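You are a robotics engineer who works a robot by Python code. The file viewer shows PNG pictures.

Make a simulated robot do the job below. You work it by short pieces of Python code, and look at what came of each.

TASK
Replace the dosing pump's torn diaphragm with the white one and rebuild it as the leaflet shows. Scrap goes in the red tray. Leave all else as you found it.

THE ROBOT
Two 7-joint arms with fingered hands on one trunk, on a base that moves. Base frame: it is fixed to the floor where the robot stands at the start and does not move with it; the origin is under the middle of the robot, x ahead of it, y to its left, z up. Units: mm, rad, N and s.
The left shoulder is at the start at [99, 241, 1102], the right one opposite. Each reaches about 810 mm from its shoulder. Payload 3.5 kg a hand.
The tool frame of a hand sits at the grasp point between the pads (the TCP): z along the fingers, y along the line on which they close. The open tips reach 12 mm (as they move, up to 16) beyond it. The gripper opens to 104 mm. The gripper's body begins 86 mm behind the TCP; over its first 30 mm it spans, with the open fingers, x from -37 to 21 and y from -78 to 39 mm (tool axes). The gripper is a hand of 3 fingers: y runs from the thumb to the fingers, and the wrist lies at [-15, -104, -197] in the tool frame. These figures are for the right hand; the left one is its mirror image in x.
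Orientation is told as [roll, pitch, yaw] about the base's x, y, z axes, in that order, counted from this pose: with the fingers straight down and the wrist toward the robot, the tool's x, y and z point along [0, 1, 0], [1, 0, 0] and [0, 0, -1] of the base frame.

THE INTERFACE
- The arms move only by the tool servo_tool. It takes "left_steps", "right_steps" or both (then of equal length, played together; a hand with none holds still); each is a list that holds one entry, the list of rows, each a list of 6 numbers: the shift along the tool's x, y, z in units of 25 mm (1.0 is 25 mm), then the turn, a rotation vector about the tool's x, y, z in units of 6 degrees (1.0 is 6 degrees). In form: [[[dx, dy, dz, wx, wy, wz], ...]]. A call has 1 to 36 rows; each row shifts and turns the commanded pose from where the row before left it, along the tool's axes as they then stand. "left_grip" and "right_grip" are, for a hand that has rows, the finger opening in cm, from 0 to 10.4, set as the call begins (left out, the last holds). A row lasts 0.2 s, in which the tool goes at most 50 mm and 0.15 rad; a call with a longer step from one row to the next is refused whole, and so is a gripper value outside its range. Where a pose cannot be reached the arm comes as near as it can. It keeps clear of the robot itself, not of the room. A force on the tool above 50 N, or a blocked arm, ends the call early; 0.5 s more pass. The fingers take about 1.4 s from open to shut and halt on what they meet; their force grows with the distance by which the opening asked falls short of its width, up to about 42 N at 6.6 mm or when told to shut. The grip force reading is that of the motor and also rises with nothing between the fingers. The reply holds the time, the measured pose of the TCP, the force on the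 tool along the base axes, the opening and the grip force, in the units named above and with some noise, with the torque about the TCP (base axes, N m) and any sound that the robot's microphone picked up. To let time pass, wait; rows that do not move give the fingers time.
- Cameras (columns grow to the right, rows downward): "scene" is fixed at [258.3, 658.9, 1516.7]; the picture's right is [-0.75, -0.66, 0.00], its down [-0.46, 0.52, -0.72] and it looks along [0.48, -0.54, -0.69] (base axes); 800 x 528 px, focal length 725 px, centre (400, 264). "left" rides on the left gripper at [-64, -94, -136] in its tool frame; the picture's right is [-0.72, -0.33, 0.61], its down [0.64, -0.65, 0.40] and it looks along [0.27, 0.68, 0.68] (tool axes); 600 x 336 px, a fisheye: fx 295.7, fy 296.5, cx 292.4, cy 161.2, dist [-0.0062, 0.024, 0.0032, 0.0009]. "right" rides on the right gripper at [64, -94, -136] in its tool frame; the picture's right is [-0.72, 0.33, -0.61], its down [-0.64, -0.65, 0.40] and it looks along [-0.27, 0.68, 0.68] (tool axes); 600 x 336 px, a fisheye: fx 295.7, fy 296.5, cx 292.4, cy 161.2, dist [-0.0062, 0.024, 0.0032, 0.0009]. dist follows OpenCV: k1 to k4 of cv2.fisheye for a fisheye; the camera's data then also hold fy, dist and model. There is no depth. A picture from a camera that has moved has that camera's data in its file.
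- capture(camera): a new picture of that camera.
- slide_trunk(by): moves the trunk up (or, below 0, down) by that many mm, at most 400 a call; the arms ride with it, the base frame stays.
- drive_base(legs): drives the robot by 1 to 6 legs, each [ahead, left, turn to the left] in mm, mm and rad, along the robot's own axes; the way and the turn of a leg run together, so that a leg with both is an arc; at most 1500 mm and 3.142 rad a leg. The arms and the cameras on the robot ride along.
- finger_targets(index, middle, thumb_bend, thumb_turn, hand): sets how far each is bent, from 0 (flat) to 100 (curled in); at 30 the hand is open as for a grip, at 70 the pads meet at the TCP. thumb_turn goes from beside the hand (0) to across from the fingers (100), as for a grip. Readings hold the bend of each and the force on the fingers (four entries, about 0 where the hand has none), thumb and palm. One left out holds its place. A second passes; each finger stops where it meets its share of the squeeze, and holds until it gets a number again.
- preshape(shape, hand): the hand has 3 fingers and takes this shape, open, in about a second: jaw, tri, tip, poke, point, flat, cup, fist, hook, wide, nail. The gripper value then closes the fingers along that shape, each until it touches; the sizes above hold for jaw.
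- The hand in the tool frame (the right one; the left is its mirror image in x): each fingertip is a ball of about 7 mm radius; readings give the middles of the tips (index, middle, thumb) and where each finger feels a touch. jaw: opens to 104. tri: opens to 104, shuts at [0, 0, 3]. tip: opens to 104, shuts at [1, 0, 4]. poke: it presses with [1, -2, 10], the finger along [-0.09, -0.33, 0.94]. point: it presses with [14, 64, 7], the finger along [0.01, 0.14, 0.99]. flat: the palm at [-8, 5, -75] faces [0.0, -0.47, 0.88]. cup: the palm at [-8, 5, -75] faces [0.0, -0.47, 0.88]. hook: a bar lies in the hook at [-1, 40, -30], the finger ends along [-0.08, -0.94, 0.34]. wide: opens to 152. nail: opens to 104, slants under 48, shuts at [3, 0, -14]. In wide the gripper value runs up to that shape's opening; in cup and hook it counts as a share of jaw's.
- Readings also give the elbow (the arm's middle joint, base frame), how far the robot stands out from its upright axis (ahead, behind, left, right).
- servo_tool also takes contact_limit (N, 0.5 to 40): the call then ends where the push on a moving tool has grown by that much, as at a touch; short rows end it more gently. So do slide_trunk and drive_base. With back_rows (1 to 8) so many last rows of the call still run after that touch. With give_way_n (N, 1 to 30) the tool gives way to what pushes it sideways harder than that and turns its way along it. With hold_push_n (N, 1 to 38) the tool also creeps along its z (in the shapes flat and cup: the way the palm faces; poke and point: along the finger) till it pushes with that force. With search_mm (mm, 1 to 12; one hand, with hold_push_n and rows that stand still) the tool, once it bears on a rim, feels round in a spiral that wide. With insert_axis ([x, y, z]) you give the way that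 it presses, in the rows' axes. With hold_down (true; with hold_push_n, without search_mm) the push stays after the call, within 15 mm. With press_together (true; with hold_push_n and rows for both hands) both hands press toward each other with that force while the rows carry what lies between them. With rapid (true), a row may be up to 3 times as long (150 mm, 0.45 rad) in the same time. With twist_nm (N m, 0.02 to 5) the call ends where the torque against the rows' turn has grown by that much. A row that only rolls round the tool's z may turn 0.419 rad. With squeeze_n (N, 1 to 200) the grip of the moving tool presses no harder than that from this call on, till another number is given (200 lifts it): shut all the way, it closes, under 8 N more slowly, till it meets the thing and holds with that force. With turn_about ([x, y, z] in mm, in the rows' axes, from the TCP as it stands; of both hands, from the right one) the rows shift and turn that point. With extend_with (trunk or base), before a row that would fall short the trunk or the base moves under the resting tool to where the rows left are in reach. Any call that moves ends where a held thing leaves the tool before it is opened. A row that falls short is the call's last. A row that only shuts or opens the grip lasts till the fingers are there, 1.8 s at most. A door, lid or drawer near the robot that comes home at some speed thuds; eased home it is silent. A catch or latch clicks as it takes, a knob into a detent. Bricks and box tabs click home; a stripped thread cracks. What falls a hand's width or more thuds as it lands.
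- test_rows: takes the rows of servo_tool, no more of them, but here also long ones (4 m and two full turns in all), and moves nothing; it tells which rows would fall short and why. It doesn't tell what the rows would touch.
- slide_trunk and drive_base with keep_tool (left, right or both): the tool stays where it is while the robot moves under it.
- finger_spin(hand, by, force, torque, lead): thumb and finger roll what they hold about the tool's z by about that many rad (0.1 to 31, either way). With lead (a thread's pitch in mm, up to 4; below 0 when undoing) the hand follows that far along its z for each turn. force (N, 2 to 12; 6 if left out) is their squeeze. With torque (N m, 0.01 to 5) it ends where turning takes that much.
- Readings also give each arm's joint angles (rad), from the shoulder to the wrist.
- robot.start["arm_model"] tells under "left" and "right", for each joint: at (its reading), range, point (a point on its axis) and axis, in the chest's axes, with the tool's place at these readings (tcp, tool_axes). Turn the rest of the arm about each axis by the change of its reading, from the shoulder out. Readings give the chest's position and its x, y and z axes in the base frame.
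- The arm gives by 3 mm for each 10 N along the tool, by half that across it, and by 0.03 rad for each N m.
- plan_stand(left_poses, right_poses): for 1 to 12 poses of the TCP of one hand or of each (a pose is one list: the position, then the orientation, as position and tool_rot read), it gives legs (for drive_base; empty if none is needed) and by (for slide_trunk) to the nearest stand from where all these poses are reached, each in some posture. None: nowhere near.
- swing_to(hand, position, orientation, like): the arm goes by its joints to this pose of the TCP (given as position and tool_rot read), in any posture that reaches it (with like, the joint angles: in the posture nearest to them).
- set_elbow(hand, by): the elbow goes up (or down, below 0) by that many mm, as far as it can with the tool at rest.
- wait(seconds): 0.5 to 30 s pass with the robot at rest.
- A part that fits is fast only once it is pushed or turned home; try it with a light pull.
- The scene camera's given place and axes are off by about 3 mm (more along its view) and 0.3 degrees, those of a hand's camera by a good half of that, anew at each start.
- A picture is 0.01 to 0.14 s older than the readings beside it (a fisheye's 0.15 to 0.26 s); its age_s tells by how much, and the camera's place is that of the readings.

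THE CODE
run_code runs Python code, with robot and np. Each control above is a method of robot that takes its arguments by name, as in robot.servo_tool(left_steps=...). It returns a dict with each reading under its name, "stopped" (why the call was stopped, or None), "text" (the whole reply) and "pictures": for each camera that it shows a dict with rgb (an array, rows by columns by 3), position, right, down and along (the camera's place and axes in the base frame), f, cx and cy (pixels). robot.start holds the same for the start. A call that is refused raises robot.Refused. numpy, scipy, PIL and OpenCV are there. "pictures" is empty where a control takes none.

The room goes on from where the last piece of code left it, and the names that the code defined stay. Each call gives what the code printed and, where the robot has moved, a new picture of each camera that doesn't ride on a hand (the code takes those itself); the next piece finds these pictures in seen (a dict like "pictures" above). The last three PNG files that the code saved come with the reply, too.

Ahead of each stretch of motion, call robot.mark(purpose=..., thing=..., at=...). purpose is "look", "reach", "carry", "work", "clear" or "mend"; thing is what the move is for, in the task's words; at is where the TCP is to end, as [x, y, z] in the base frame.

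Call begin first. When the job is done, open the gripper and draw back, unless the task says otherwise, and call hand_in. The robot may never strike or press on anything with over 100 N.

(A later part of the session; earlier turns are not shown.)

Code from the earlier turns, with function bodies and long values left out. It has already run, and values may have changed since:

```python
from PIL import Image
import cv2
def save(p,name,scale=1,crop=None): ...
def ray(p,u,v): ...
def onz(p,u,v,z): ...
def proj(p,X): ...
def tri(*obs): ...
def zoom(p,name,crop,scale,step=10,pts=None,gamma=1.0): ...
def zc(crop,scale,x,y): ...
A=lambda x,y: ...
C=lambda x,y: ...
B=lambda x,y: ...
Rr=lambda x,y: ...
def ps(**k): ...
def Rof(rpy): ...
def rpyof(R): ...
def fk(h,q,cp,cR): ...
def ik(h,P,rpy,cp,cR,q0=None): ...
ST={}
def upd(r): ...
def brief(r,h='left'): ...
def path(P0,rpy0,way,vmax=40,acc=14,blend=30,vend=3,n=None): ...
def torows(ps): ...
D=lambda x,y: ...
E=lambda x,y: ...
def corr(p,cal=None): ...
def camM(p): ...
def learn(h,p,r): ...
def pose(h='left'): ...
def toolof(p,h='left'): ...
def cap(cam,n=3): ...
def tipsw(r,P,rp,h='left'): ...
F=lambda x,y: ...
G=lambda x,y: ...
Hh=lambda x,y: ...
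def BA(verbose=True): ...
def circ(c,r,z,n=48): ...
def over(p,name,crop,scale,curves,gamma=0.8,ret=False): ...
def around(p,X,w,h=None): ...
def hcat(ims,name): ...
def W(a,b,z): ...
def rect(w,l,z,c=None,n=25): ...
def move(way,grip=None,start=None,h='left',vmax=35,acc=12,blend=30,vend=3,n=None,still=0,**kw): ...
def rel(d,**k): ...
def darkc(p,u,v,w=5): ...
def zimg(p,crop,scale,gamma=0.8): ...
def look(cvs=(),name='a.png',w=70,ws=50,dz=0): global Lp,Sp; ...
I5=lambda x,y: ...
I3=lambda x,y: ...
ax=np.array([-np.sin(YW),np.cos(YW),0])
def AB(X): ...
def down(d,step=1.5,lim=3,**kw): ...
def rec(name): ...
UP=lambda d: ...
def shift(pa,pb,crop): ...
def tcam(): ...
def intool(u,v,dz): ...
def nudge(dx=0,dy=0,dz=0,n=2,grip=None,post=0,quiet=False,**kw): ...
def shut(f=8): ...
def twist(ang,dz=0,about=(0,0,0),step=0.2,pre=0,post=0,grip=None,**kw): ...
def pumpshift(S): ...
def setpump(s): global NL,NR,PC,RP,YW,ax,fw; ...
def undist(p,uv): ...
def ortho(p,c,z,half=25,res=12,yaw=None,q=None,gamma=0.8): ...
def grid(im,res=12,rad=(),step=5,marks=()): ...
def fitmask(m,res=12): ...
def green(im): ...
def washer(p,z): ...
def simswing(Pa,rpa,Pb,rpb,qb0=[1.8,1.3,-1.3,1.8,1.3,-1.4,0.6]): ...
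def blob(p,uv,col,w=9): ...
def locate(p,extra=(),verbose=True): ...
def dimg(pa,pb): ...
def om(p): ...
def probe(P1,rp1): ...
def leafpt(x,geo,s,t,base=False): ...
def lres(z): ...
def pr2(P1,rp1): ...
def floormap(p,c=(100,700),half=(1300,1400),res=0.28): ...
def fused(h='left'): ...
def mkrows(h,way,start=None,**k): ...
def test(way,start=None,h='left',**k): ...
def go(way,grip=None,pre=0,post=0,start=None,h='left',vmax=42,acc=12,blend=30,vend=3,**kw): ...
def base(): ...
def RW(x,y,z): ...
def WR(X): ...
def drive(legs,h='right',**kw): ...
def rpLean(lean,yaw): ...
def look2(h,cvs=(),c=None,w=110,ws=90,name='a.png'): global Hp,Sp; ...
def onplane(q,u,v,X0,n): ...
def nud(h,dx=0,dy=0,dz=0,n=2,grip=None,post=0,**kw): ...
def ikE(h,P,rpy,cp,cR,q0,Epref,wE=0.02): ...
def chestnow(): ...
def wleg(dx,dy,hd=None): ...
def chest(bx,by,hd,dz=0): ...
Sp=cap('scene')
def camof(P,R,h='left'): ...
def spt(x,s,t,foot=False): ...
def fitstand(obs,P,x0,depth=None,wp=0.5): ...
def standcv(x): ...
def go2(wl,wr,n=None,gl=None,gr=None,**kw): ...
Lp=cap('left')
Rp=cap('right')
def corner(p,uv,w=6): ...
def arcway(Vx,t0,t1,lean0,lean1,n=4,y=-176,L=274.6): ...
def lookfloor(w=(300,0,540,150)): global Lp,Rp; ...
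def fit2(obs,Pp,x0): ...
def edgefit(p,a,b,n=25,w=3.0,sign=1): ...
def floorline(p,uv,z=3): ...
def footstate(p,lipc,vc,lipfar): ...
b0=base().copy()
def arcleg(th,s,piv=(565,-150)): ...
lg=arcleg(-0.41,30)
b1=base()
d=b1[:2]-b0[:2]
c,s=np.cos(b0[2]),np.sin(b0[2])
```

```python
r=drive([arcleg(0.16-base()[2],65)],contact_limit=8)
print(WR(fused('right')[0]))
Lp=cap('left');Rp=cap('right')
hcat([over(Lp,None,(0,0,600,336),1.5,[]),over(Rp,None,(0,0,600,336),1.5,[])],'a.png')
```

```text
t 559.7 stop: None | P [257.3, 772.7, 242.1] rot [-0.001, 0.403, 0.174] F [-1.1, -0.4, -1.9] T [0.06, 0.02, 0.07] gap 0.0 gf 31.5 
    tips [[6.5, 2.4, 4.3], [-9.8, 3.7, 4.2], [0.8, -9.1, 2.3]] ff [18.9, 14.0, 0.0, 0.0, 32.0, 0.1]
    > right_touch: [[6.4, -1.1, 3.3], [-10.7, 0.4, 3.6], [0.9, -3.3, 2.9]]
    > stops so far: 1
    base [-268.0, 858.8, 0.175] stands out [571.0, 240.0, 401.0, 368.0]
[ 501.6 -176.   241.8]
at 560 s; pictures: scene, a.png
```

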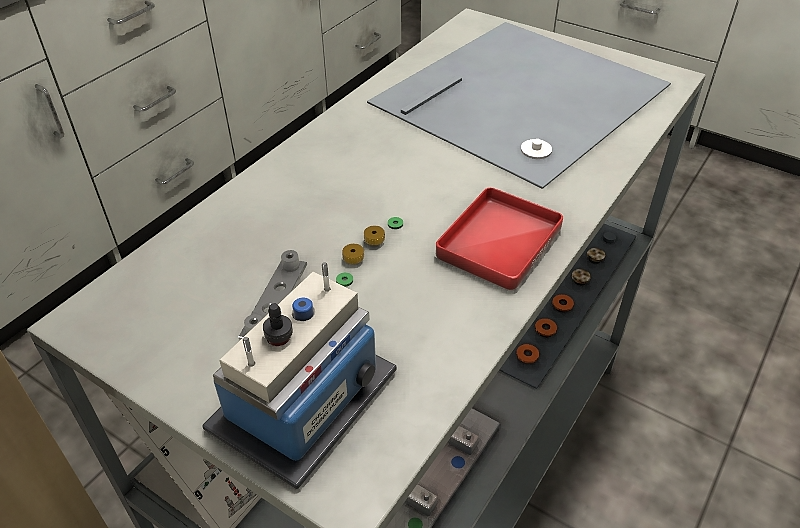

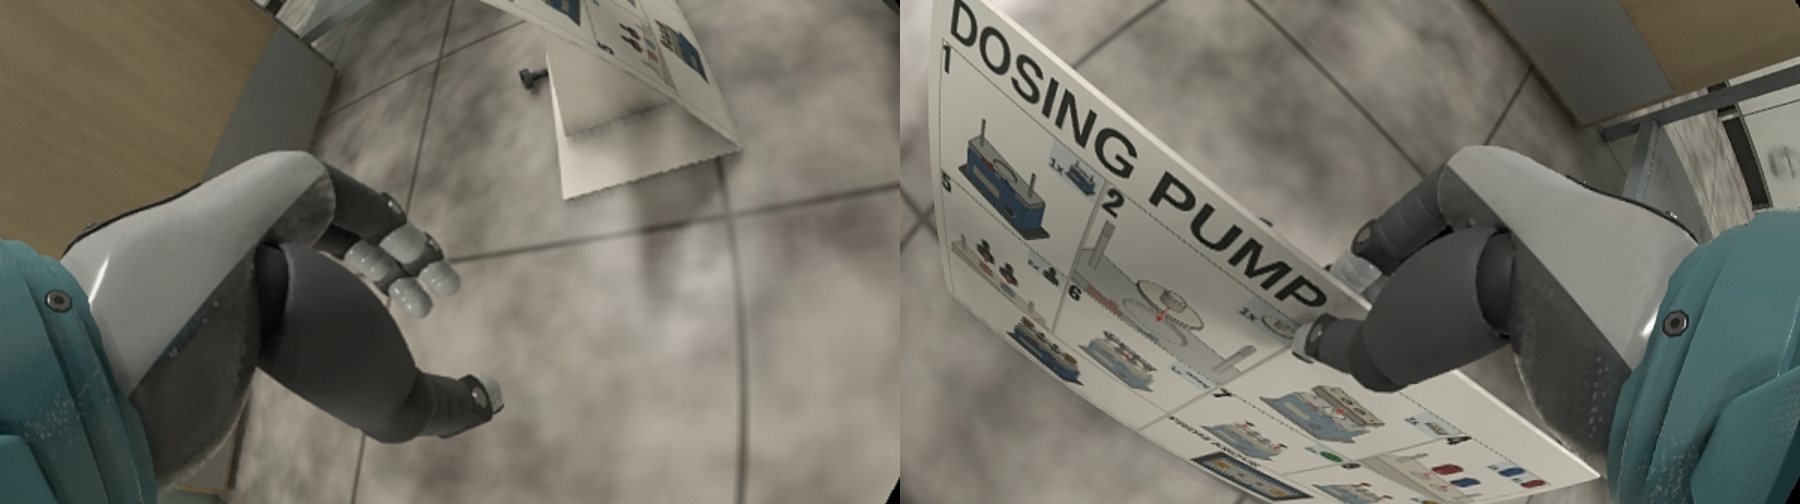

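```python
for p,pts in ((Lp,[(335,68),(312,150),(243,410),(230,490)]),(Rp,[(680,125),(565,0)])):
    for uv in pts:
        X=onz(corr(p),uv[0]/1.5,uv[1]/1.5,0);print(uv,X.round(),WR(X))
r=drive([[390,0,0]],contact_limit=8)
print(WR(fused('right')[0]))
Lp=cap('left');Rp=cap('right')
hcat([over(Lp,None,(0,0,600,336),1.5,[]),over(Rp,None,(0,0,600,336),1.5,[])],'a.png')
```

```text
(335, 68) [946. 540.   0.] [1139.6 -525.     0. ]
(312, 150) [864. 810.   0.] [1105.8 -245.     0. ]
(243, 410) [ 772. 1343.    0.] [1108.3  295.5    0. ]
(230, 490) [ 743. 1484.    0.] [1104.8  439.3    0. ]
(680, 125) [903. 583.   0.] [1105.5 -475.2    0. ]
(565, 0) [818. 873.   0.] [1071.4 -175.5    0. ]
t 567.8 stop: None | P [643.0, 846.9, 242.3] rot [0.002, 0.405, 0.181] F [0.2, 0.1, -1.5] T [0.04, 0.0, 0.06] gap 0.0 gf 32.4 
    tips [[6.5, 2.4, 4.3], [-12.0, 3.0, 4.4], [0.8, -9.1, 2.3]] ff [19.0, 13.5, 0.1, 0.0, 31.6, 0.1]
    > right_touch: [[6.1, -0.2, 2.5], [-12.4, -0.2, 2.8], [1.0, -3.6, 3.6]]
    > stops so far: 1
    base [121.7, 928.0, 0.181] stands out [571.0, 240.0, 401.0, 368.0]
[ 497.8 -172.9  242.7]
at 568 s; pictures: scene, a.png
```

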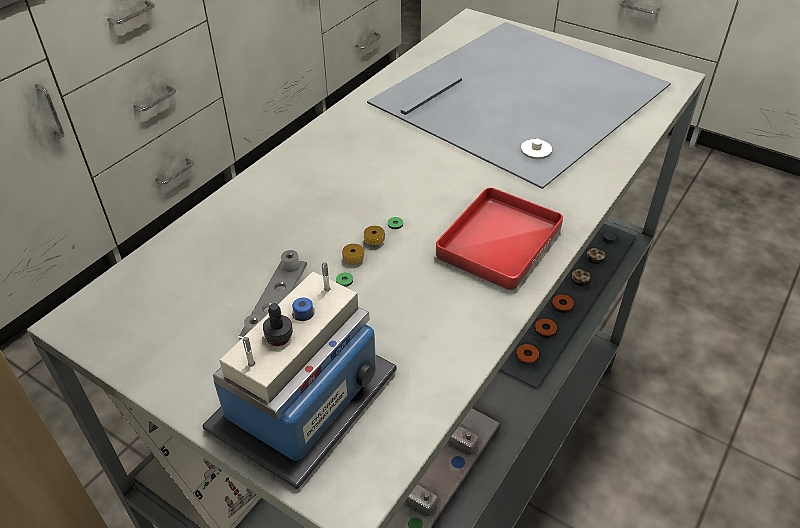

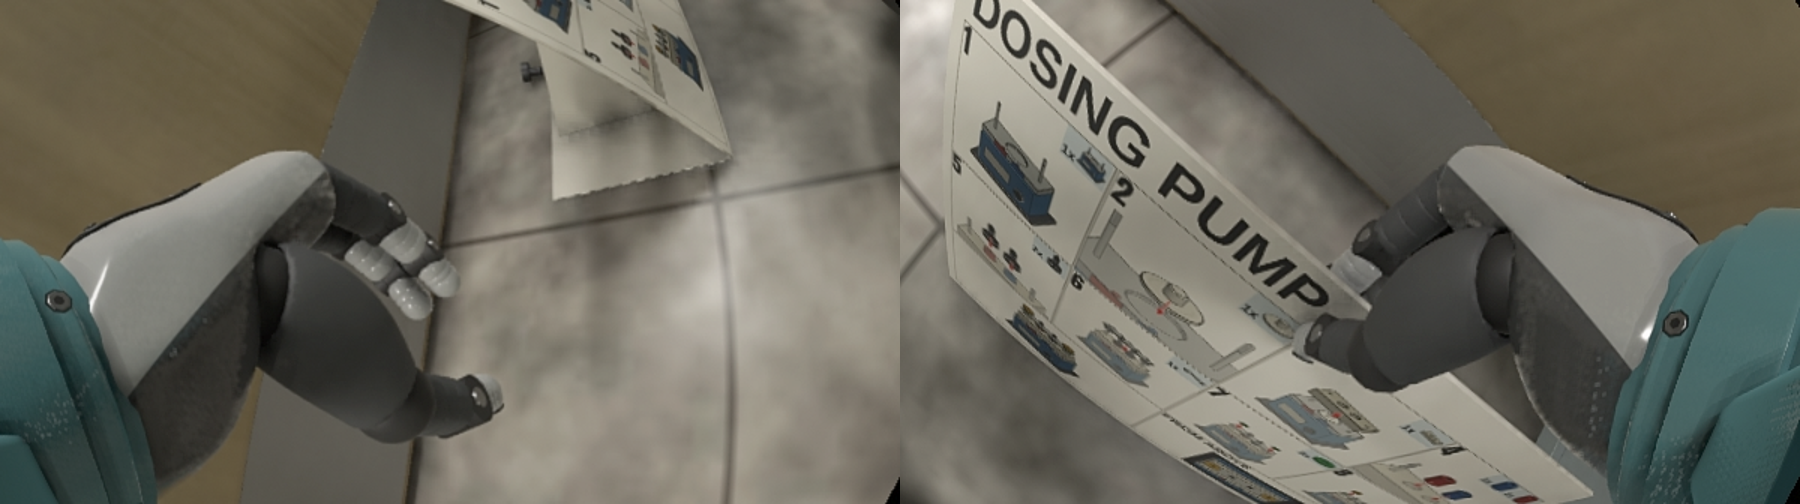

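```python
def relray(p,u,v):
    o,d=ray(corr(p),u,v);return WR(o),np.r_[WR(o+1000*d)-WR(o)]/1000
for nm,p,pts in (('Lbot',Lp,[(468,20),(461,100),(447,220),(420,440),(412,500)]),('Ltop',Lp,[(378,2),(325,160),(258,400),(243,500)]),('Rbot',Rp,[(275,10),(355,95),(450,185)]),('Rtop',Rp,[(480,2),(550,75),(605,145)])):
    for uv in pts:
        o,d=relray(p,uv[0]/1.5,uv[1]/1.5);print(nm,uv,o,'dx/dz',round(d[0]/-d[2],4),[(z,(o+d*(z-o[2])/d[2])[:2].round().tolist()) for z in ((0,10,20) if 'bot' in nm else (150,200,220))])
footstate(Lp,(368.6,133),(487,104.5),(367,80))
print('cap',WR(onz(corr(Lp),351,48,13)))
hcat([over(Lp,None,(290,10,390,90),8,[]),over(Rp,None,(190,30,290,110),8,[])],'a.png')
```

```text
Lbot (468, 20) [384.  288.2 370.2] dx/dz 0.8781 [(0, [709.0, -392.0]), (10, [700.0, -374.0]), (20, [692.0, -356.0])]
Lbot (461, 100) [384.  288.2 370.2] dx/dz 0.8584 [(0, [702.0, -179.0]), (10, [693.0, -167.0]), (20, [685.0, -154.0])]
Lbot (447, 220) [384.  288.2 370.2] dx/dz 0.8529 [(0, [700.0, 27.0]), (10, [691.0, 34.0]), (20, [683.0, 41.0])]
Lbot (420, 440) [384.  288.2 370.2] dx/dz 0.8479 [(0, [698.0, 291.0]), (10, [689.0, 291.0]), (20, [681.0, 291.0])]
Lbot (412, 500) [384.  288.2 370.2] dx/dz 0.8485 [(0, [698.0, 357.0]), (10, [690.0, 356.0]), (20, [681.0, 354.0])]
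Ltop (378, 2) [384.  288.2 370.2] dx/dz 1.775 [(150, [775.0, -322.0]), (200, [686.0, -184.0]), (220, [651.0, -128.0])]
Ltop (325, 160) [384.  288.2 370.2] dx/dz 1.7467 [(150, [769.0, 5.0]), (200, [681.0, 70.0]), (220, [646.0, 95.0])]
Ltop (258, 400) [384.  288.2 370.2] dx/dz 1.8115 [(150, [783.0, 281.0]), (200, [692.0, 282.0]), (220, [656.0, 283.0])]
Ltop (243, 500) [384.  288.2 370.2] dx/dz 1.7923 [(150, [779.0, 382.0]), (200, [689.0, 361.0]), (220, [653.0, 352.0])]
Rbot (275, 10) [ 462.  -109.2  408.9] dx/dz 0.5832 [(0, [700.0, 64.0]), (10, [695.0, 60.0]), (20, [689.0, 56.0])]
Rbot (355, 95) [ 462.  -109.2  408.9] dx/dz 0.5506 [(0, [687.0, -67.0]), (10, [682.0, -68.0]), (20, [676.0, -69.0])]
Rbot (450, 185) [ 462.  -109.2  408.9] dx/dz 0.5445 [(0, [685.0, -205.0]), (10, [679.0, -203.0]), (20, [674.0, -201.0])]
Rtop (480, 2) [ 462.  -109.2  408.9] dx/dz 1.12 [(150, [752.0, -95.0]), (200, [696.0, -98.0]), (220, [674.0, -99.0])]
Rtop (550, 75) [ 462.  -109.2  408.9] dx/dz 1.1133 [(150, [750.0, -182.0]), (200, [695.0, -168.0]), (220, [672.0, -162.0])]
Rtop (605, 145) [ 462.  -109.2  408.9] dx/dz 1.0883 [(150, [744.0, -261.0]), (200, [689.0, -232.0]), (220, [668.0, -220.0])]
side dir -0.0152 lip dir -0.0149 corner [556.   38.2] V [364.6  38.6   3. ] res 0.73 0.16
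cap [ 582.5 -165.3   13. ]
at 568 s; pictures: a.png
```

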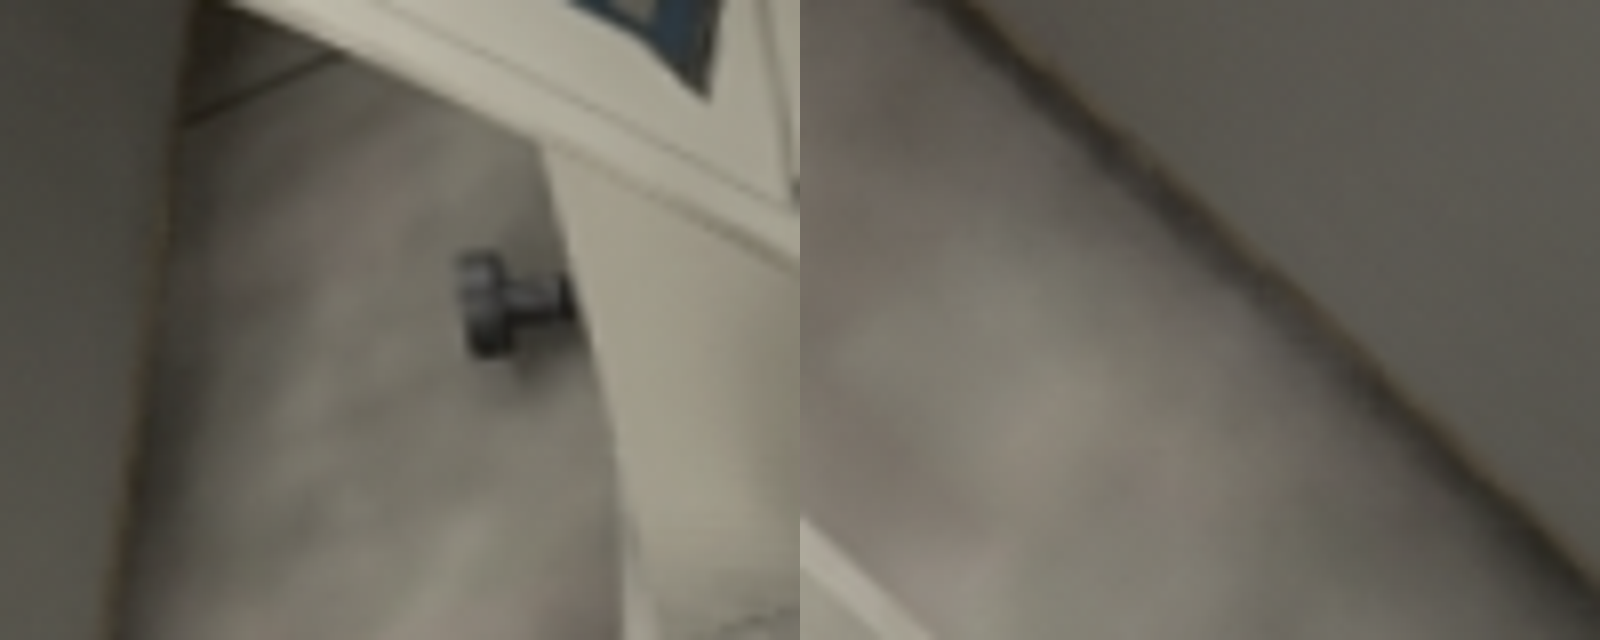

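```python
from scipy.ndimage import map_coordinates
def ridge(p,a,b,n=12,w=5):
    im=p['rgb'].astype(np.float32);g=cv2.GaussianBlur(im[...,0]-im[...,2],(0,0),0.7)/cv2.GaussianBlur(im.mean(2),(0,0),0.7)
    a=np.array(a,float);b=np.array(b,float);d=(b-a)/np.linalg.norm(b-a);nn=np.array([-d[1],d[0]]);out=[]
    for t in np.linspace(0,1,n):
        c=a+t*(b-a);s=np.linspace(-w,w,81);v=0
        for k in (-2,-1,0,1,2):
            pts=c+k*d+s[:,None]*nn;v=v+map_coordinates(g,[pts[:,1],pts[:,0]],order=3)
        out.append(c+s[np.argmax(v)]*nn)
    return np.array(out)
A=[];B=[]
for p,a,b in ((Lp,(313.5,14),(298,145)),(Lp,(279,295),(275,330)),(Rp,(190,12),(290,106))):
    for u,v in ridge(p,a,b):
        o,d=relray(p,u,v);k=d[0]/-d[2];X=o+d*(10-o[2])/d[2];print(round(u,1),round(v,1),X.round(1),round(k,4))
```

```text
314.4 14.1 [ 691.8 -364.3   10. ] 0.8545
312.2 25.9 [ 694.  -313.6   10. ] 0.8608
310.7 37.8 [ 694.1 -266.1   10. ] 0.8609
308.3 49.6 [ 696.9 -224.7   10. ] 0.8687
307.1 61.5 [ 695.7 -184.    10. ] 0.8654
305.7 73.5 [ 695.4 -147.    10. ] 0.8644
303.7 85.3 [ 696.7 -113.7   10. ] 0.8682
302.0 97.2 [697.1 -81.9  10. ] 0.8692
300.2 109.0 [697.6 -52.1  10. ] 0.8707
298.7 120.9 [697.6 -23.8  10. ] 0.8706
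297.7 132.9 [696.3   3.6  10. ] 0.8671
296.0 144.8 [696.6  29.   10. ] 0.8678
275.6 294.6 [697.9 294.1  10. ] 0.8716
275.3 297.8 [697.8 299.3  10. ] 0.8712
274.8 301.0 [698.  304.5  10. ] 0.8716
274.3 304.1 [698.1 309.6  10. ] 0.8721
273.8 307.3 [698.2 314.8  10. ] 0.8724
273.3 310.5 [698.3 320.   10. ] 0.8727
273.0 313.7 [698.3 325.1  10. ] 0.8725
272.5 316.8 [698.4 330.3  10. ] 0.8728
272.0 320.0 [698.5 335.5  10. ] 0.8731
271.6 323.2 [698.4 340.7  10. ] 0.8729
271.1 326.3 [698.5 345.9  10. ] 0.8732
270.8 329.5 [698.4 351.1  10. ] 0.8729
189.8 12.2 [694.8  45.1  10. ] 0.5835
199.3 20.4 [694.7  24.   10. ] 0.5833
208.6 28.6 [694.5   3.3  10. ] 0.5828
217.9 37.0 [694.2 -17.   10. ] 0.5821
227.3 45.2 [694.4 -37.   10. ] 0.5825
236.7 53.4 [694.7 -56.7  10. ] 0.5833
245.8 61.9 [694.2 -76.3  10. ] 0.5821
255.3 70.1 [694.7 -95.7  10. ] 0.5833
264.0 79.0 [ 693.4 -115.1   10. ] 0.5802
273.1 87.5 [ 693.2 -134.5   10. ] 0.5796
282.0 96.3 [ 692.6 -154.    10. ] 0.578
291.2 104.7 [ 692.7 -173.6   10. ] 0.5784
at 568 s; pictures: none, as the robot has not moved
```

```python
hd=base()[2];Pr,rr=fused('right');pr=WR(Pr);print(pr,rr)
w=[(RW(pr[0]-2,pr[1],pr[2]+0.5),rpLean(0.2,rr[2]))]
print(test(w+[(RW(pr[0]+35,pr[1]-50,pr[2]),rpLean(0.2,rr[2]))],h='right'))
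r=go(w,h='right',vmax=14,acc=6,post=2)
print(r['stands out'])
lookfloor((290,0,530,150))
```

```text
[ 497.8 -172.9  242.7] [0.   0.4  0.18]
right hand would fall short: row 5 (row 5: joint 3, 5 at its end (1 is at the shoulder); short by 22.0 mm and 0.017 rad; another posture of the arm reaches the last pose; with extend_with the robot looks for a place from which the rows are in reach)
False
t 569.8 stop: None | P [641.1, 848.1, 245.6] rot [-0.008, 0.225, 0.176] F [-0.1, 1.3, 0.1] T [0.07, 0.05, 0.01] gap 0.0 gf 32.1 
    tips [[5.7, 3.8, 4.2], [-10.7, 2.8, 4.5], [0.8, -6.6, 1.3]] ff [20.7, 13.3, 0.0, 0.1, 33.4, 0.1]
    > left_mean force: [0.08, -0.1, 0.45]
    > right_mean force: [0.29, 0.24, 0.19]
    > right_touch: [[5.8, 0.3, 3.5], [-10.7, -0.6, 2.5], [1.6, -2.8, 3.5]]
    > right joints allow a turn about the tool's z of: [0.873, 0.0]
    > stops so far: 1
    rows 7 camP [639.9 847.4 244.8] [-0.0093, 0.2245, 0.1765] q [1.337, 0.169, -2.541, 0.96, -2.845, 0.506, -0.869] elbow [558.8, 729.5, 724.5]
[557.0, 240.0, 401.0, 348.0]
at 570 s; pictures: scene, a.png
```

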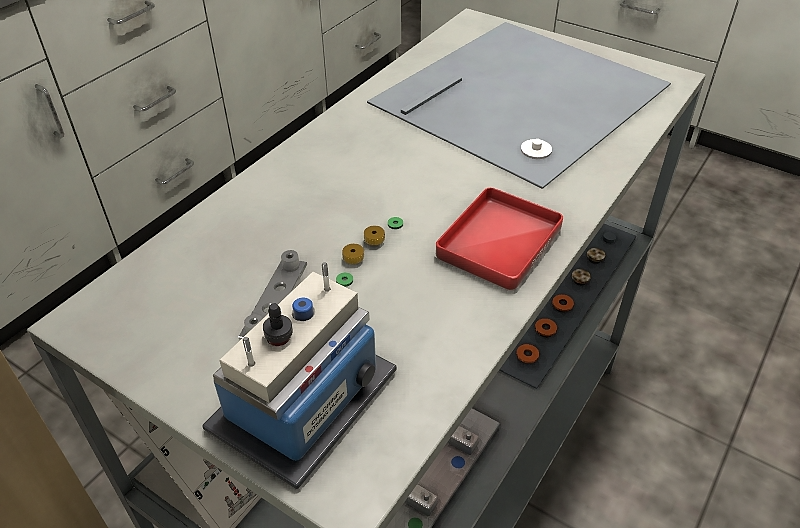

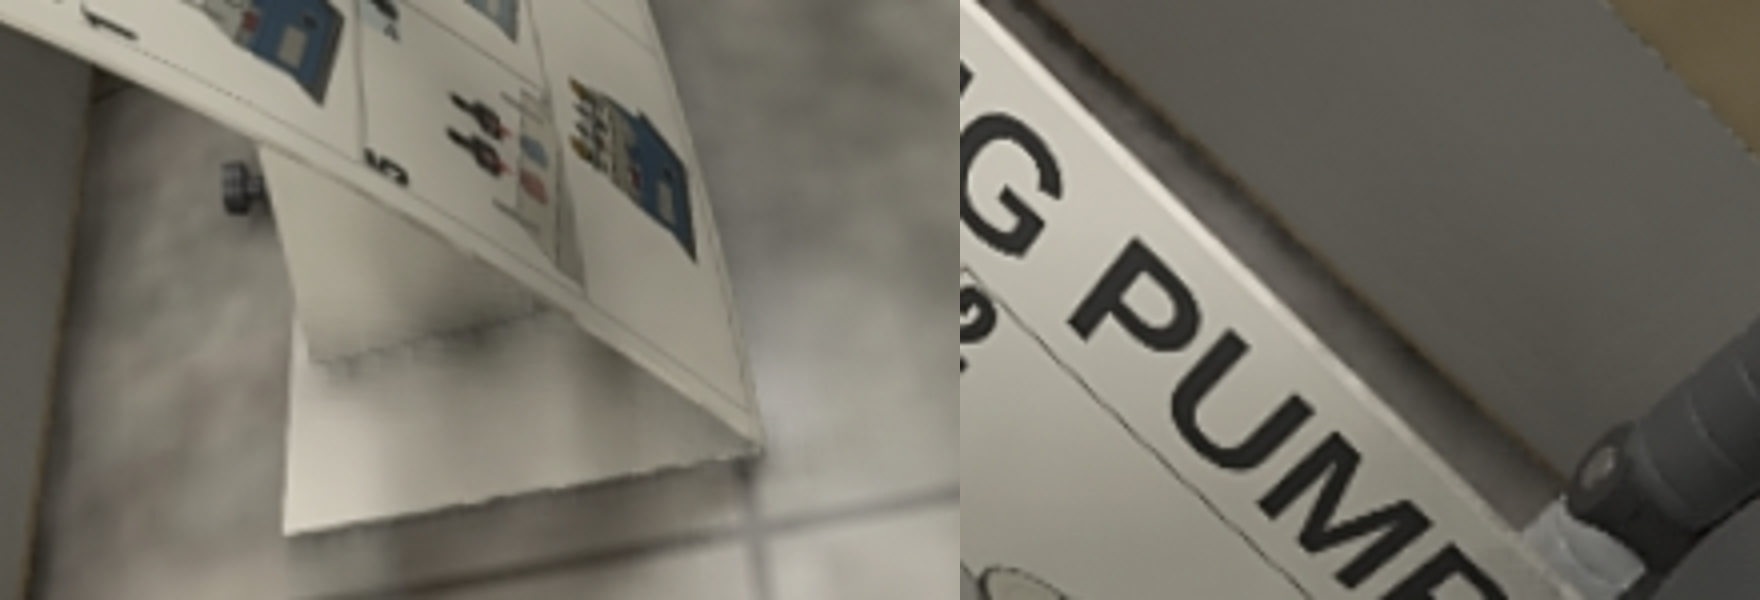

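```python
footstate(Lp,(361,133.3),(480.5,113),(363.5,85))
print('cap',WR(onz(corr(Lp),349,47,13)))
Pr,rr=fused('right');pr=WR(Pr);print(pr,rr)
for d,ln in (((0,0,-4),0.225),((-10,0,-4),0.225),((0,0,-4),0.26),((0,0,-4),0.3),((0,30,-4),0.225),((0,-30,-4),0.225),((20,0,-4),0.225),((-40,0,30),0.2),((-40,0,120),0.2)):
    print(d,ln,test([(RW(*(pr+d)),rpLean(ln,rr[2]))],h='right'))
print(ST['trunk travel left (down, up)'])
```

```text
side dir -0.073 lip dir -0.0491 corner [569.6  34.7] V [377.1  49.6   3. ] res 0.46 0.37
cap [ 587.4 -171.3   13. ]
[ 496.  -172.3  245.2] [-0.01  0.22  0.18]
(0, 0, -4) 0.225 True
(-10, 0, -4) 0.225 True
(0, 0, -4) 0.26 True
(0, 0, -4) 0.3 True
(0, 30, -4) 0.225 True
right hand would fall short: row 2 (row 2: joint 3, 5 at its end (1 is at the shoulder); short by 4.0 mm and 0.017 rad; another posture of the arm reaches the last pose; with extend_with the robot looks for a place from which the rows are in reach)
(0, -30, -4) 0.225 False
(20, 0, -4) 0.225 True
right hand would fall short: row 1, 2, 3, 4 (row 1: joint 3, 5 at its end (1 is at the shoulder); short by 4.0 mm and 0.017 rad; another posture of the arm reaches the last pose; with extend_with the robot looks for a place from which the rows are in reach)
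(-40, 0, 30) 0.2 False
right hand would fall short: row 2, 3, 4, 6 (row 2: joint 3, 5 at its end (1 is at the shoulder); short by 7.0 mm and 0.017 rad; another posture of the arm reaches the last pose; with extend_with the robot looks for a place from which the rows are in reach)
(-40, 0, 120) 0.2 False
[-32.0, 723.0]
at 570 s; pictures: scene
```

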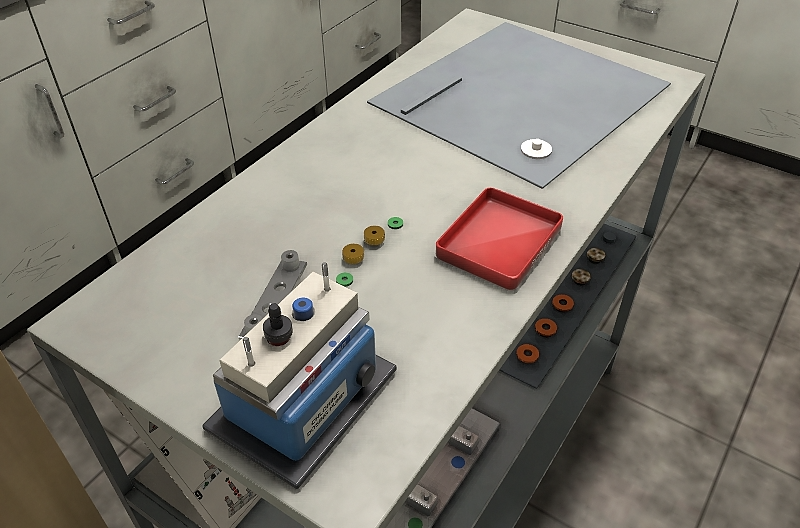

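```python
robot.mark(purpose='mend',thing='fallen nozzle (scoop it onto the stand against the door)',at=[float(v) for v in RW(590,-172,243)])
r=drive([[90,-6,0]],contact_limit=4)
print(WR(fused('right')[0]))
def looknz():
    global Lp,Rp
    Lp=cap('left',5);Rp=cap('right')
    hcat([over(Lp,None,(320,0,520,150),4,[],gamma=0.6),over(Lp,None,(330,20,390,80),10,[],gamma=0.6)],'a.png')
looknz()
```

```text
t 572.2 stop: None | P [732.1, 859.1, 244.7] rot [-0.006, 0.22, 0.181] F [-0.1, 0.8, -0.3] T [0.06, 0.14, 0.04] gap 0.0 gf 32.0 
    tips [[5.7, 3.8, 4.2], [-10.6, 3.9, 3.8], [0.8, -6.6, 1.3]] ff [19.8, 14.0, 0.1, 0.1, 33.3, 0.0]
    > right_touch: [[6.3, -0.3, 2.4], [-10.8, 0.3, 3.3], [0.9, -3.1, 3.1]]
    > stops so far: 1
    base [209.4, 938.0, 0.184] stands out [556.0, 240.0, 400.0, 350.0]
[ 499.  -172.7  244.5]
at 572 s; pictures: scene, a.png
```

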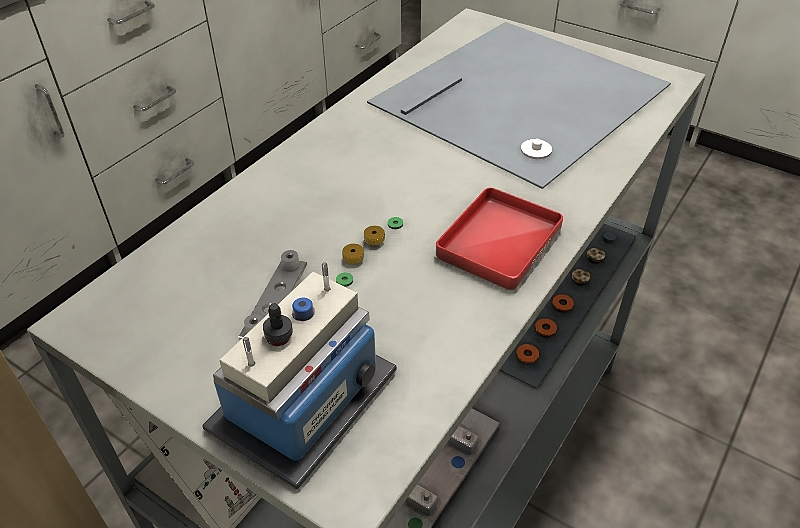

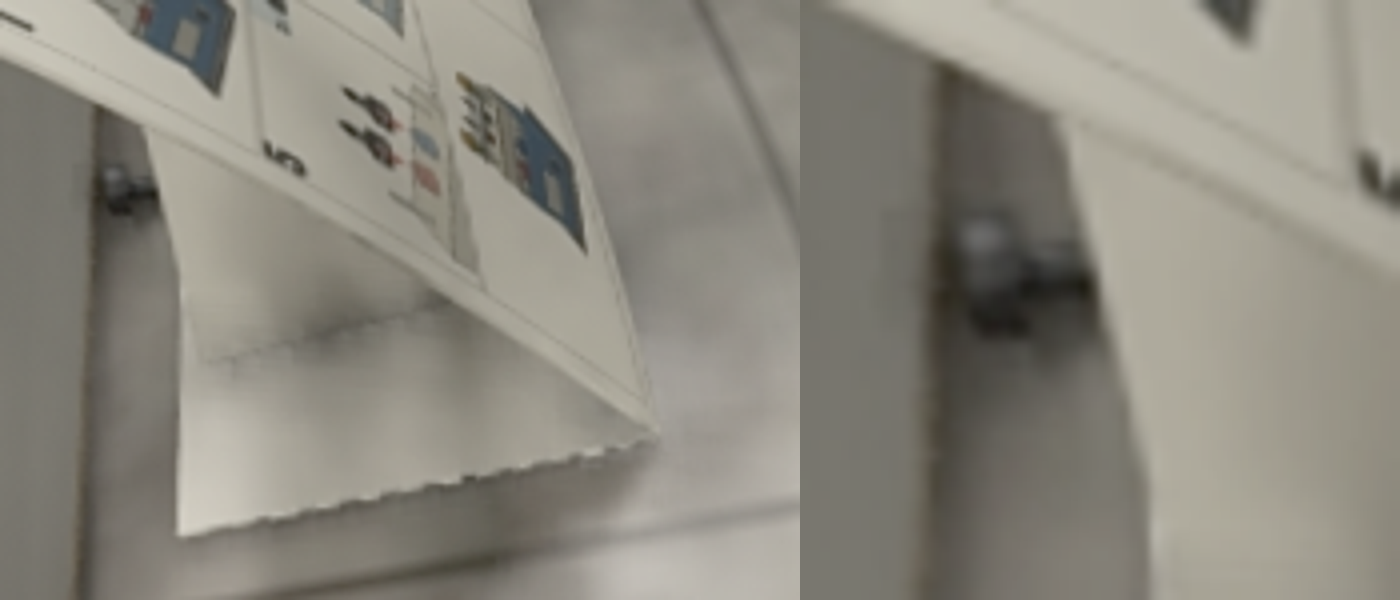

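```python
r=drive([[6,0,0],[10,-30,0]],contact_limit=5)
print(WR(fused('right')[0]))
looknz()
```

```text
t 574.3 stop: None | P [753.1, 833.4, 244.9] rot [-0.006, 0.22, 0.181] F [-1.2, -0.7, -2.3] T [0.01, 0.13, 0.02] gap 0.0 gf 32.2 
    tips [[6.5, 2.7, 4.3], [-10.6, 3.9, 3.8], [1.4, -7.7, 1.8]] ff [19.5, 14.7, 0.0, 0.0, 33.5, 0.0]
    > right_touch: [[6.0, 0.4, 2.5], [-10.6, -0.5, 3.2], [1.2, -2.6, 3.6]]
    > stops so far: 1
    base [234.1, 913.9, 0.181] stands out [556.0, 240.0, 400.0, 350.0]
[ 495.4 -172.8  244.3]
at 574 s; pictures: scene, a.png
```

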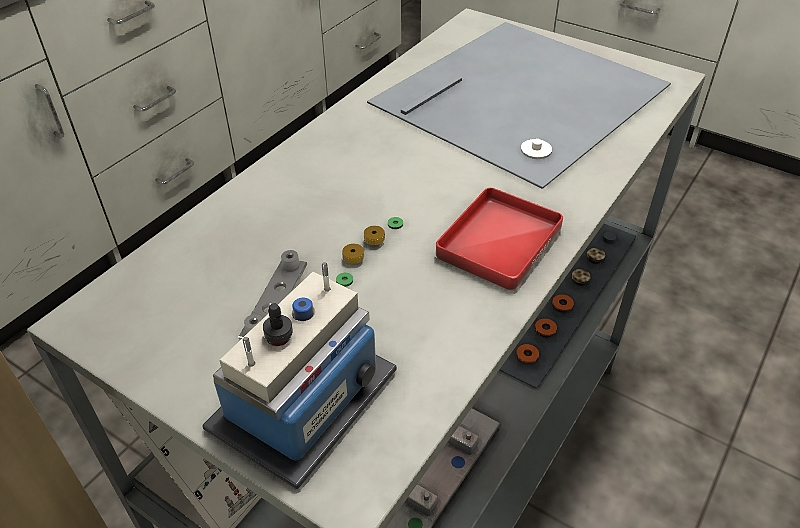

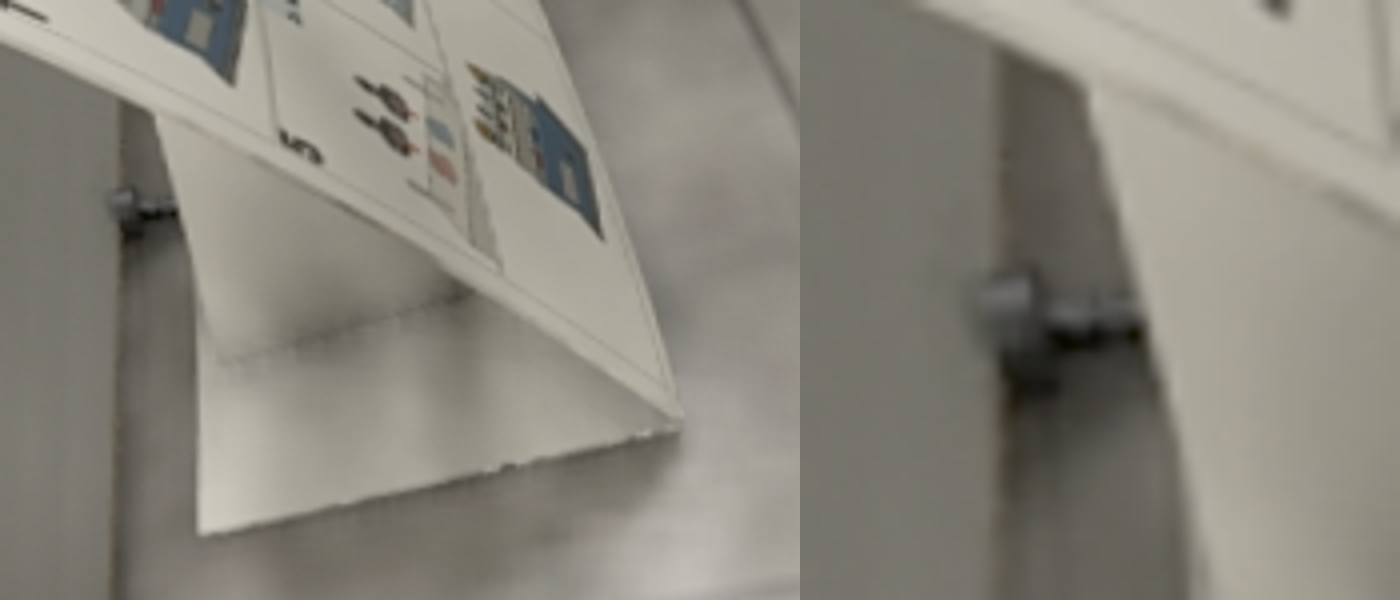

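```python
footstate(Lp,(369.5,133),(490.3,104.5),(369,90))
for u,v in ridge(Lp,(350,70),(348.5,145),n=4):
    o,d=relray(Lp,u,v);print((o+d*(13-o[2])/d[2]).round(1))
def nzmodel(c,yaw,tilt):
    "c: cap centre (robot frame); yaw: direction of the barb; tilt: barb down"
    a=np.array([np.cos(yaw)*np.cos(tilt),np.sin(yaw)*np.cos(tilt),-np.sin(tilt)]);e1=np.cross(a,[0,0,1]);e1/=np.linalg.norm(e1);e2=np.cross(a,e1);t=np.linspace(0,6.283,50)[:,None]
    ring=lambda s,r:np.array([RW(*x) for x in np.array(c)+s*a+r*(np.cos(t)*e1+np.sin(t)*e2)])
    return [np.vstack([ring(-6,14),ring(6,14)]),np.vstack([ring(29,5.5),ring(17,5.5)])]
print(WR(onz(corr(Lp),351.2,52.6,14)))
c=WR(onz(corr(Lp),351.2,52.6,14))
hcat([over(Lp,None,(335,35,380,75),13,nzmodel(c,np.pi+y_,t_),gamma=0.6) for y_,t_ in ((0,0.33),(0,0.1),(0.4,0.33))],'a.png')
```

```text
side dir -0.0134 lip dir -0.027 corner [552.9  39. ] V [358.8  38.6   3. ] res 0.25 0.29
[ 583.6 -104.6   13. ]
[585.4 -44.2  13. ]
[584.9   9.2  13. ]
[585.   56.9  13. ]
[ 581.  -150.9   14. ]
at 574 s; pictures: a.png
```

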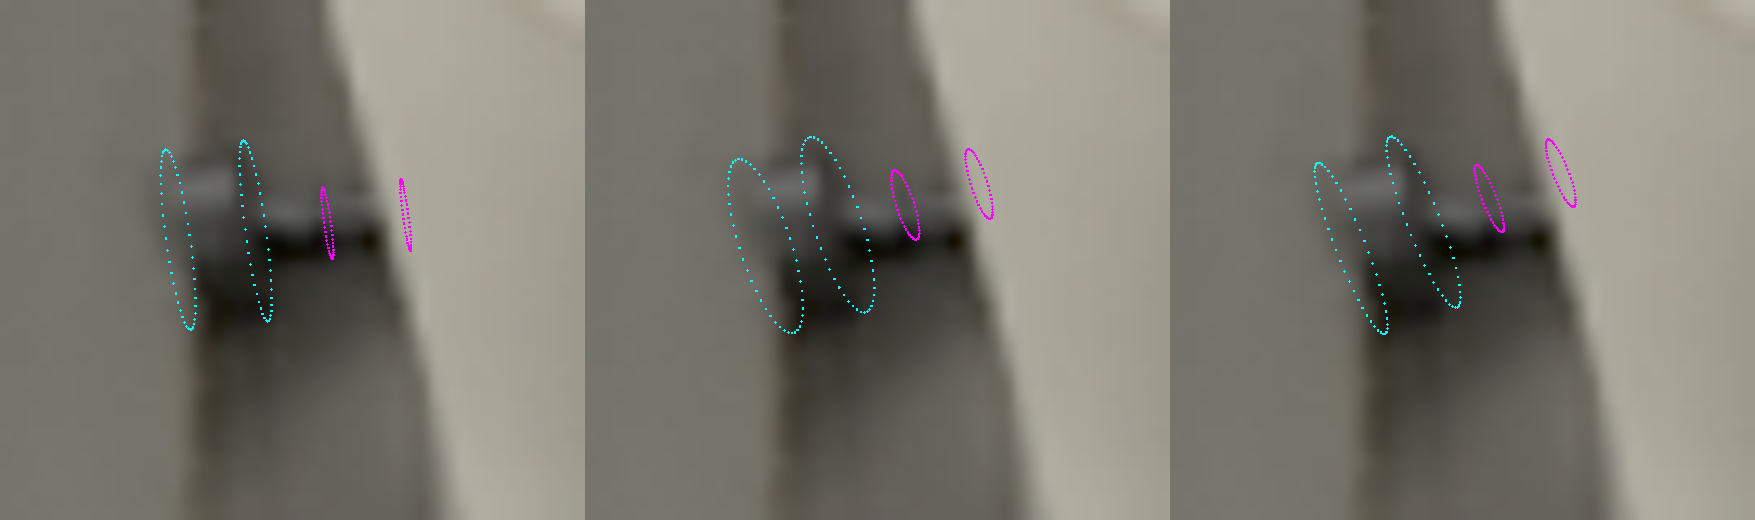

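```python
r=drive([[6,-28,0]],contact_limit=5)
print(WR(fused('right')[0]))
looknz()
```

```text
t 575.6 stop: None | P [762.2, 807.2, 244.9] rot [-0.006, 0.22, 0.179] F [-0.4, 0.4, -2.1] T [0.01, 0.08, 0.02] gap 0.0 gf 31.8 
    tips [[6.5, 2.7, 4.3], [-10.6, 3.9, 3.8], [1.4, -7.7, 1.8]] ff [19.6, 14.1, 0.0, 0.0, 33.3, 0.1]
    > right_touch: [[5.4, -0.6, 1.9], [-10.9, 0.3, 3.0], [1.0, -3.3, 4.3]]
    > stops so far: 1
    base [243.7, 891.6, 0.189] stands out [555.0, 240.0, 400.0, 350.0]
[ 493.1 -180.7  244. ]
at 576 s; pictures: scene, a.png
```

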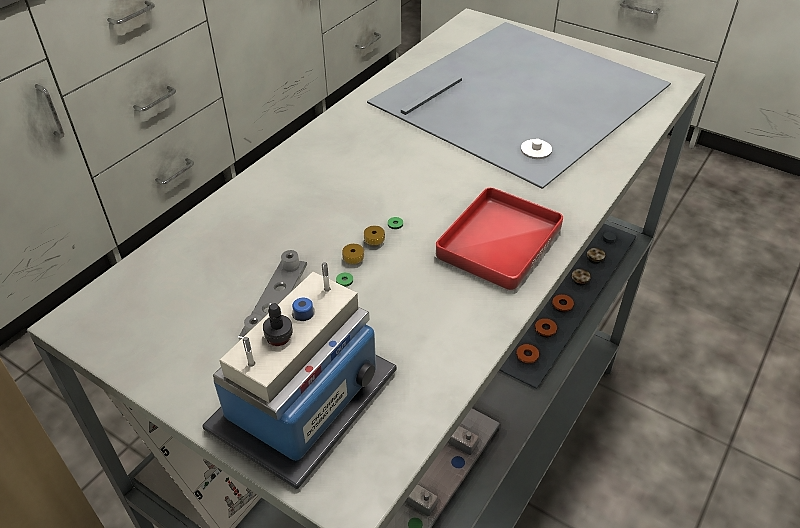

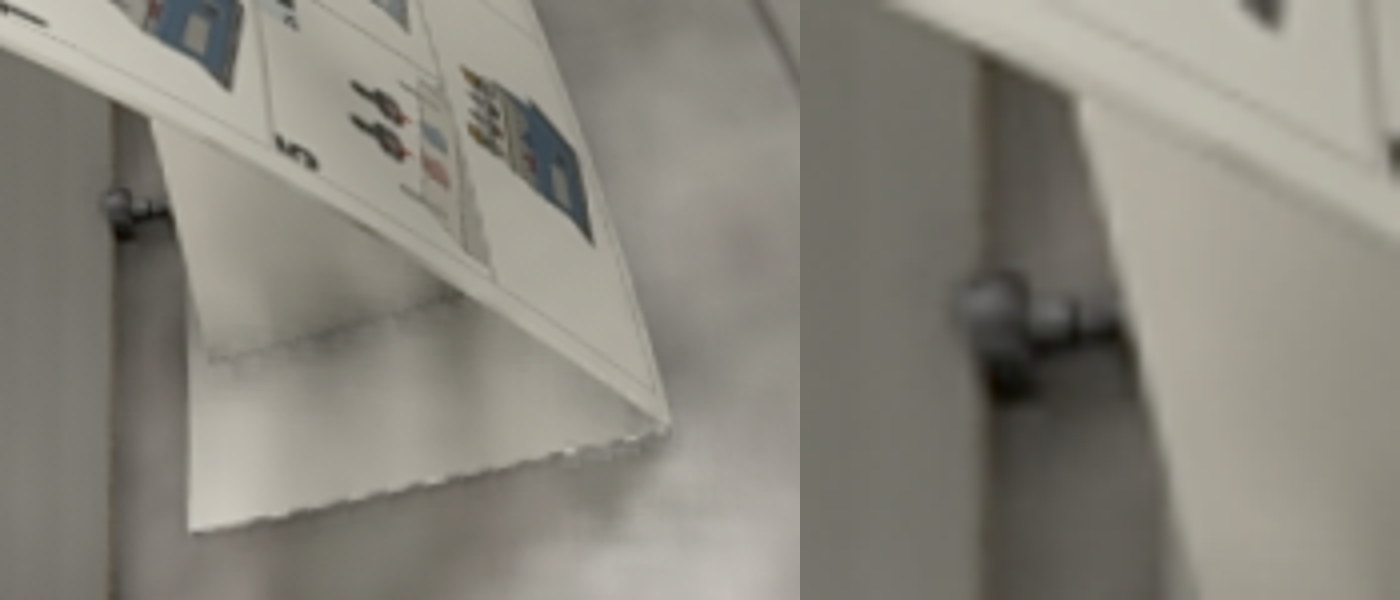

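```python
footstate(Lp,(367.2,132.3),(487.3,105.7),(367,90))
nrm=np.array([np.cos(0.181),np.sin(0.181),0])
for u,v in ridge(Lp,(348.5,70),(348,145),n=4):
    X=onz(corr(Lp),u,v,13);print(X.round(1),WR(X),(X@nrm).round(1))
print('before: ',np.array([234.1,913.9,0])@nrm+585,np.array([121.7,928.0,0])@nrm+694, 'base now',np.r_[base()[:2],0]@nrm)
print(onz(corr(Lp),349.5,53.3,14),onz(corr(Lp),349.5,53.3,14)@nrm,np.array(ST['right_position'])@nrm,np.array(ST['left_position'])@nrm,Lp['position']@nrm)
```

```text
side dir -0.0346 lip dir -0.0215 corner [559.7  27.8] V [366.3  32.3   3. ] res 0.65 0.41
[843.8 888.5  13. ] [ 588.8 -115.8   13. ] 989.9
[833.2 948.8  13. ] [589.7 -54.6  13. ] 990.4
[ 823.4 1001.5   13. ] [590.   -0.9  13. ] 990.3
[ 814.  1048.7   13. ] [589.6  47.1  13. ] 989.4
before:  979.789962453938 980.7642975141653 base now 400.2188412967273
[849.76 844.15  14.  ] 987.8374944206604 895.055589291638 891.0544994162716 786.2000562779665
at 576 s; pictures: none, as the robot has not moved
```

```python
Sn=cap('scene')
def dooredge(p):
    e=edgefit(p,(8,362),(95,515),n=30,w=8,sign=0);return e
def dooredge2(p):
    im=p['rgb'].astype(np.float32);g=cv2.GaussianBlur((im[...,0]-im[...,2])/im.mean(2),(0,0),1.0);out=[]
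    for v in range(380,525,20):
        row=g[v-2:v+3,:140];gr=-np.gradient(row,axis=1)
        ks=[]
        for rr_ in gr:
            k=np.argmax(rr_[2:-2])+2;ks.append(k+0.5*(rr_[k-1]-rr_[k+1])/(rr_[k-1]-2*rr_[k]+rr_[k+1]))
        out.append(np.mean(ks))
    return np.round(out,1)
for k in ('S0','S13','S16','Sp','Sn'): print(k,dooredge2(globals()[k]))
hcat([Image.fromarray(p['rgb']).crop((0,328,200,528)).resize((600,600)) for p in (Sp,Sn)],'a.png')
```

```text
code115:6: RuntimeWarning: invalid value encountered in divide
  im=p['rgb'].astype(np.float32);g=cv2.GaussianBlur((im[...,0]-im[...,2])/im.mean(2),(0,0),1.0);out=[]
S0 [ 18.7  30.3  42.5  54.8  66.8  90.5  91.1 103.3]
S13 [ 18.3  30.3  42.4  54.7  66.8   nan  91.1 103.3]
S16 [ 18.8  30.3  42.5  54.7  66.8  79.1  91.1 103.3]
Sp [ 18.7  30.3  42.4  54.7  66.8  79.   91.1 103.3]
Sn [13.6 25.5 37.9 50.3 62.6 75.  87.1 99.6]
at 576 s; pictures: a.png
```

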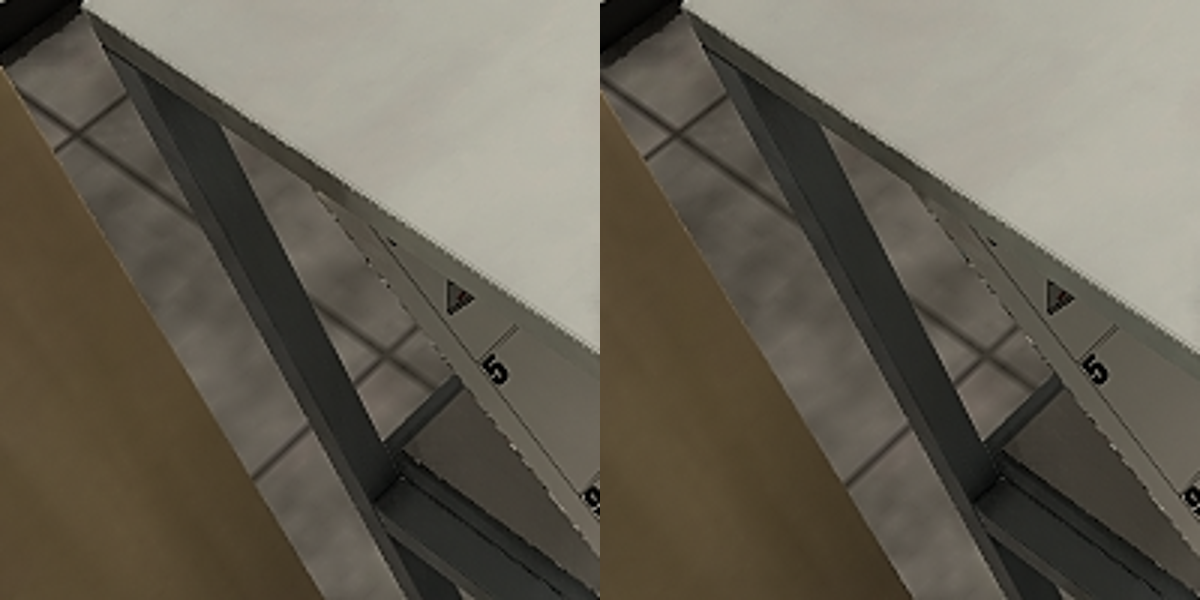

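```python
def twistleg(tgt,b=None):
    b=base() if b is None else b;th=tgt[2]-b[2];d=np.array(tgt[:2])-b[:2];c,s=np.cos(b[2]),np.sin(b[2]);d=np.array([c*d[0]+s*d[1],-s*d[0]+c*d[1]])
    if abs(th)<1e-6: return [d[0],d[1],0]
    Vm=np.array([[np.sin(th),-(1-np.cos(th))],[1-np.cos(th),np.sin(th)]])/th;v=np.linalg.solve(Vm,d);return [v[0],v[1],th]
def basefor(T,rel,psi):
    c,s=np.cos(psi),np.sin(psi);return np.array([T[0]-(c*rel[0]-s*rel[1]),T[1]-(s*rel[0]+c*rel[1]),psi])
DN=np.array([np.cos(0.192),np.sin(0.192)]);DL=np.array([-DN[1],DN[0]])
capc=onz(corr(Lp),349.5,53.3,14)[:2];TIP=capc-27*DN;print(TIP,WR(np.r_[TIP,0]))
tg=basefor(TIP,(568,-305),0.192+0.54);lg=twistleg(tg);print(tg,lg)
# trace of the tip in the robot's frame and of the lip's right corner toward the door
b0=base()
for f in np.linspace(0,1,6):
    th=lg[2]*f;Vm=np.array([[np.sin(th),-(1-np.cos(th))],[1-np.cos(th),np.sin(th)]])/lg[2];d=Vm@lg[:2];c,s=np.cos(b0[2]),np.sin(b0[2]);bb=b0[:2]+np.array([c*d[0]-s*d[1],s*d[0]+c*d[1]]);h_=b0[2]+th;R_=np.array([[np.cos(h_),-np.sin(h_)],[np.sin(h_),np.cos(h_)]])
    print((R_.T@(TIP-bb)).round(),'corner-door',((bb+R_@[553,-388]-capc)@DN-3).round(),'elbow-cart',((bb+R_@[394,-350])@ax[:2]-385).round(),'base-leg',np.linalg.norm(bb-[497,461]).round())
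```

```text
[823.26 839.  ] [ 559.4 -160.6    0. ]
[196.91 686.24   0.73] [np.float64(-134.8302386425472), np.float64(-165.1958336630119), np.float64(0.5429999999999999)]
[ 559. -161.] corner-door -37.0 elbow-cart 130.0 base-leg 500.0
[ 567. -189.] corner-door -23.0 elbow-cart 141.0 base-leg 477.0
[ 572. -218.] corner-door -13.0 elbow-cart 153.0 base-leg 453.0
[ 574. -247.] corner-door -5.0 elbow-cart 166.0 base-leg 428.0
[ 573. -276.] corner-door -1.0 elbow-cart 179.0 base-leg 402.0
[ 568. -305.] corner-door -0.0 elbow-cart 193.0 base-leg 375.0
at 576 s; pictures: none, as the robot has not moved
```

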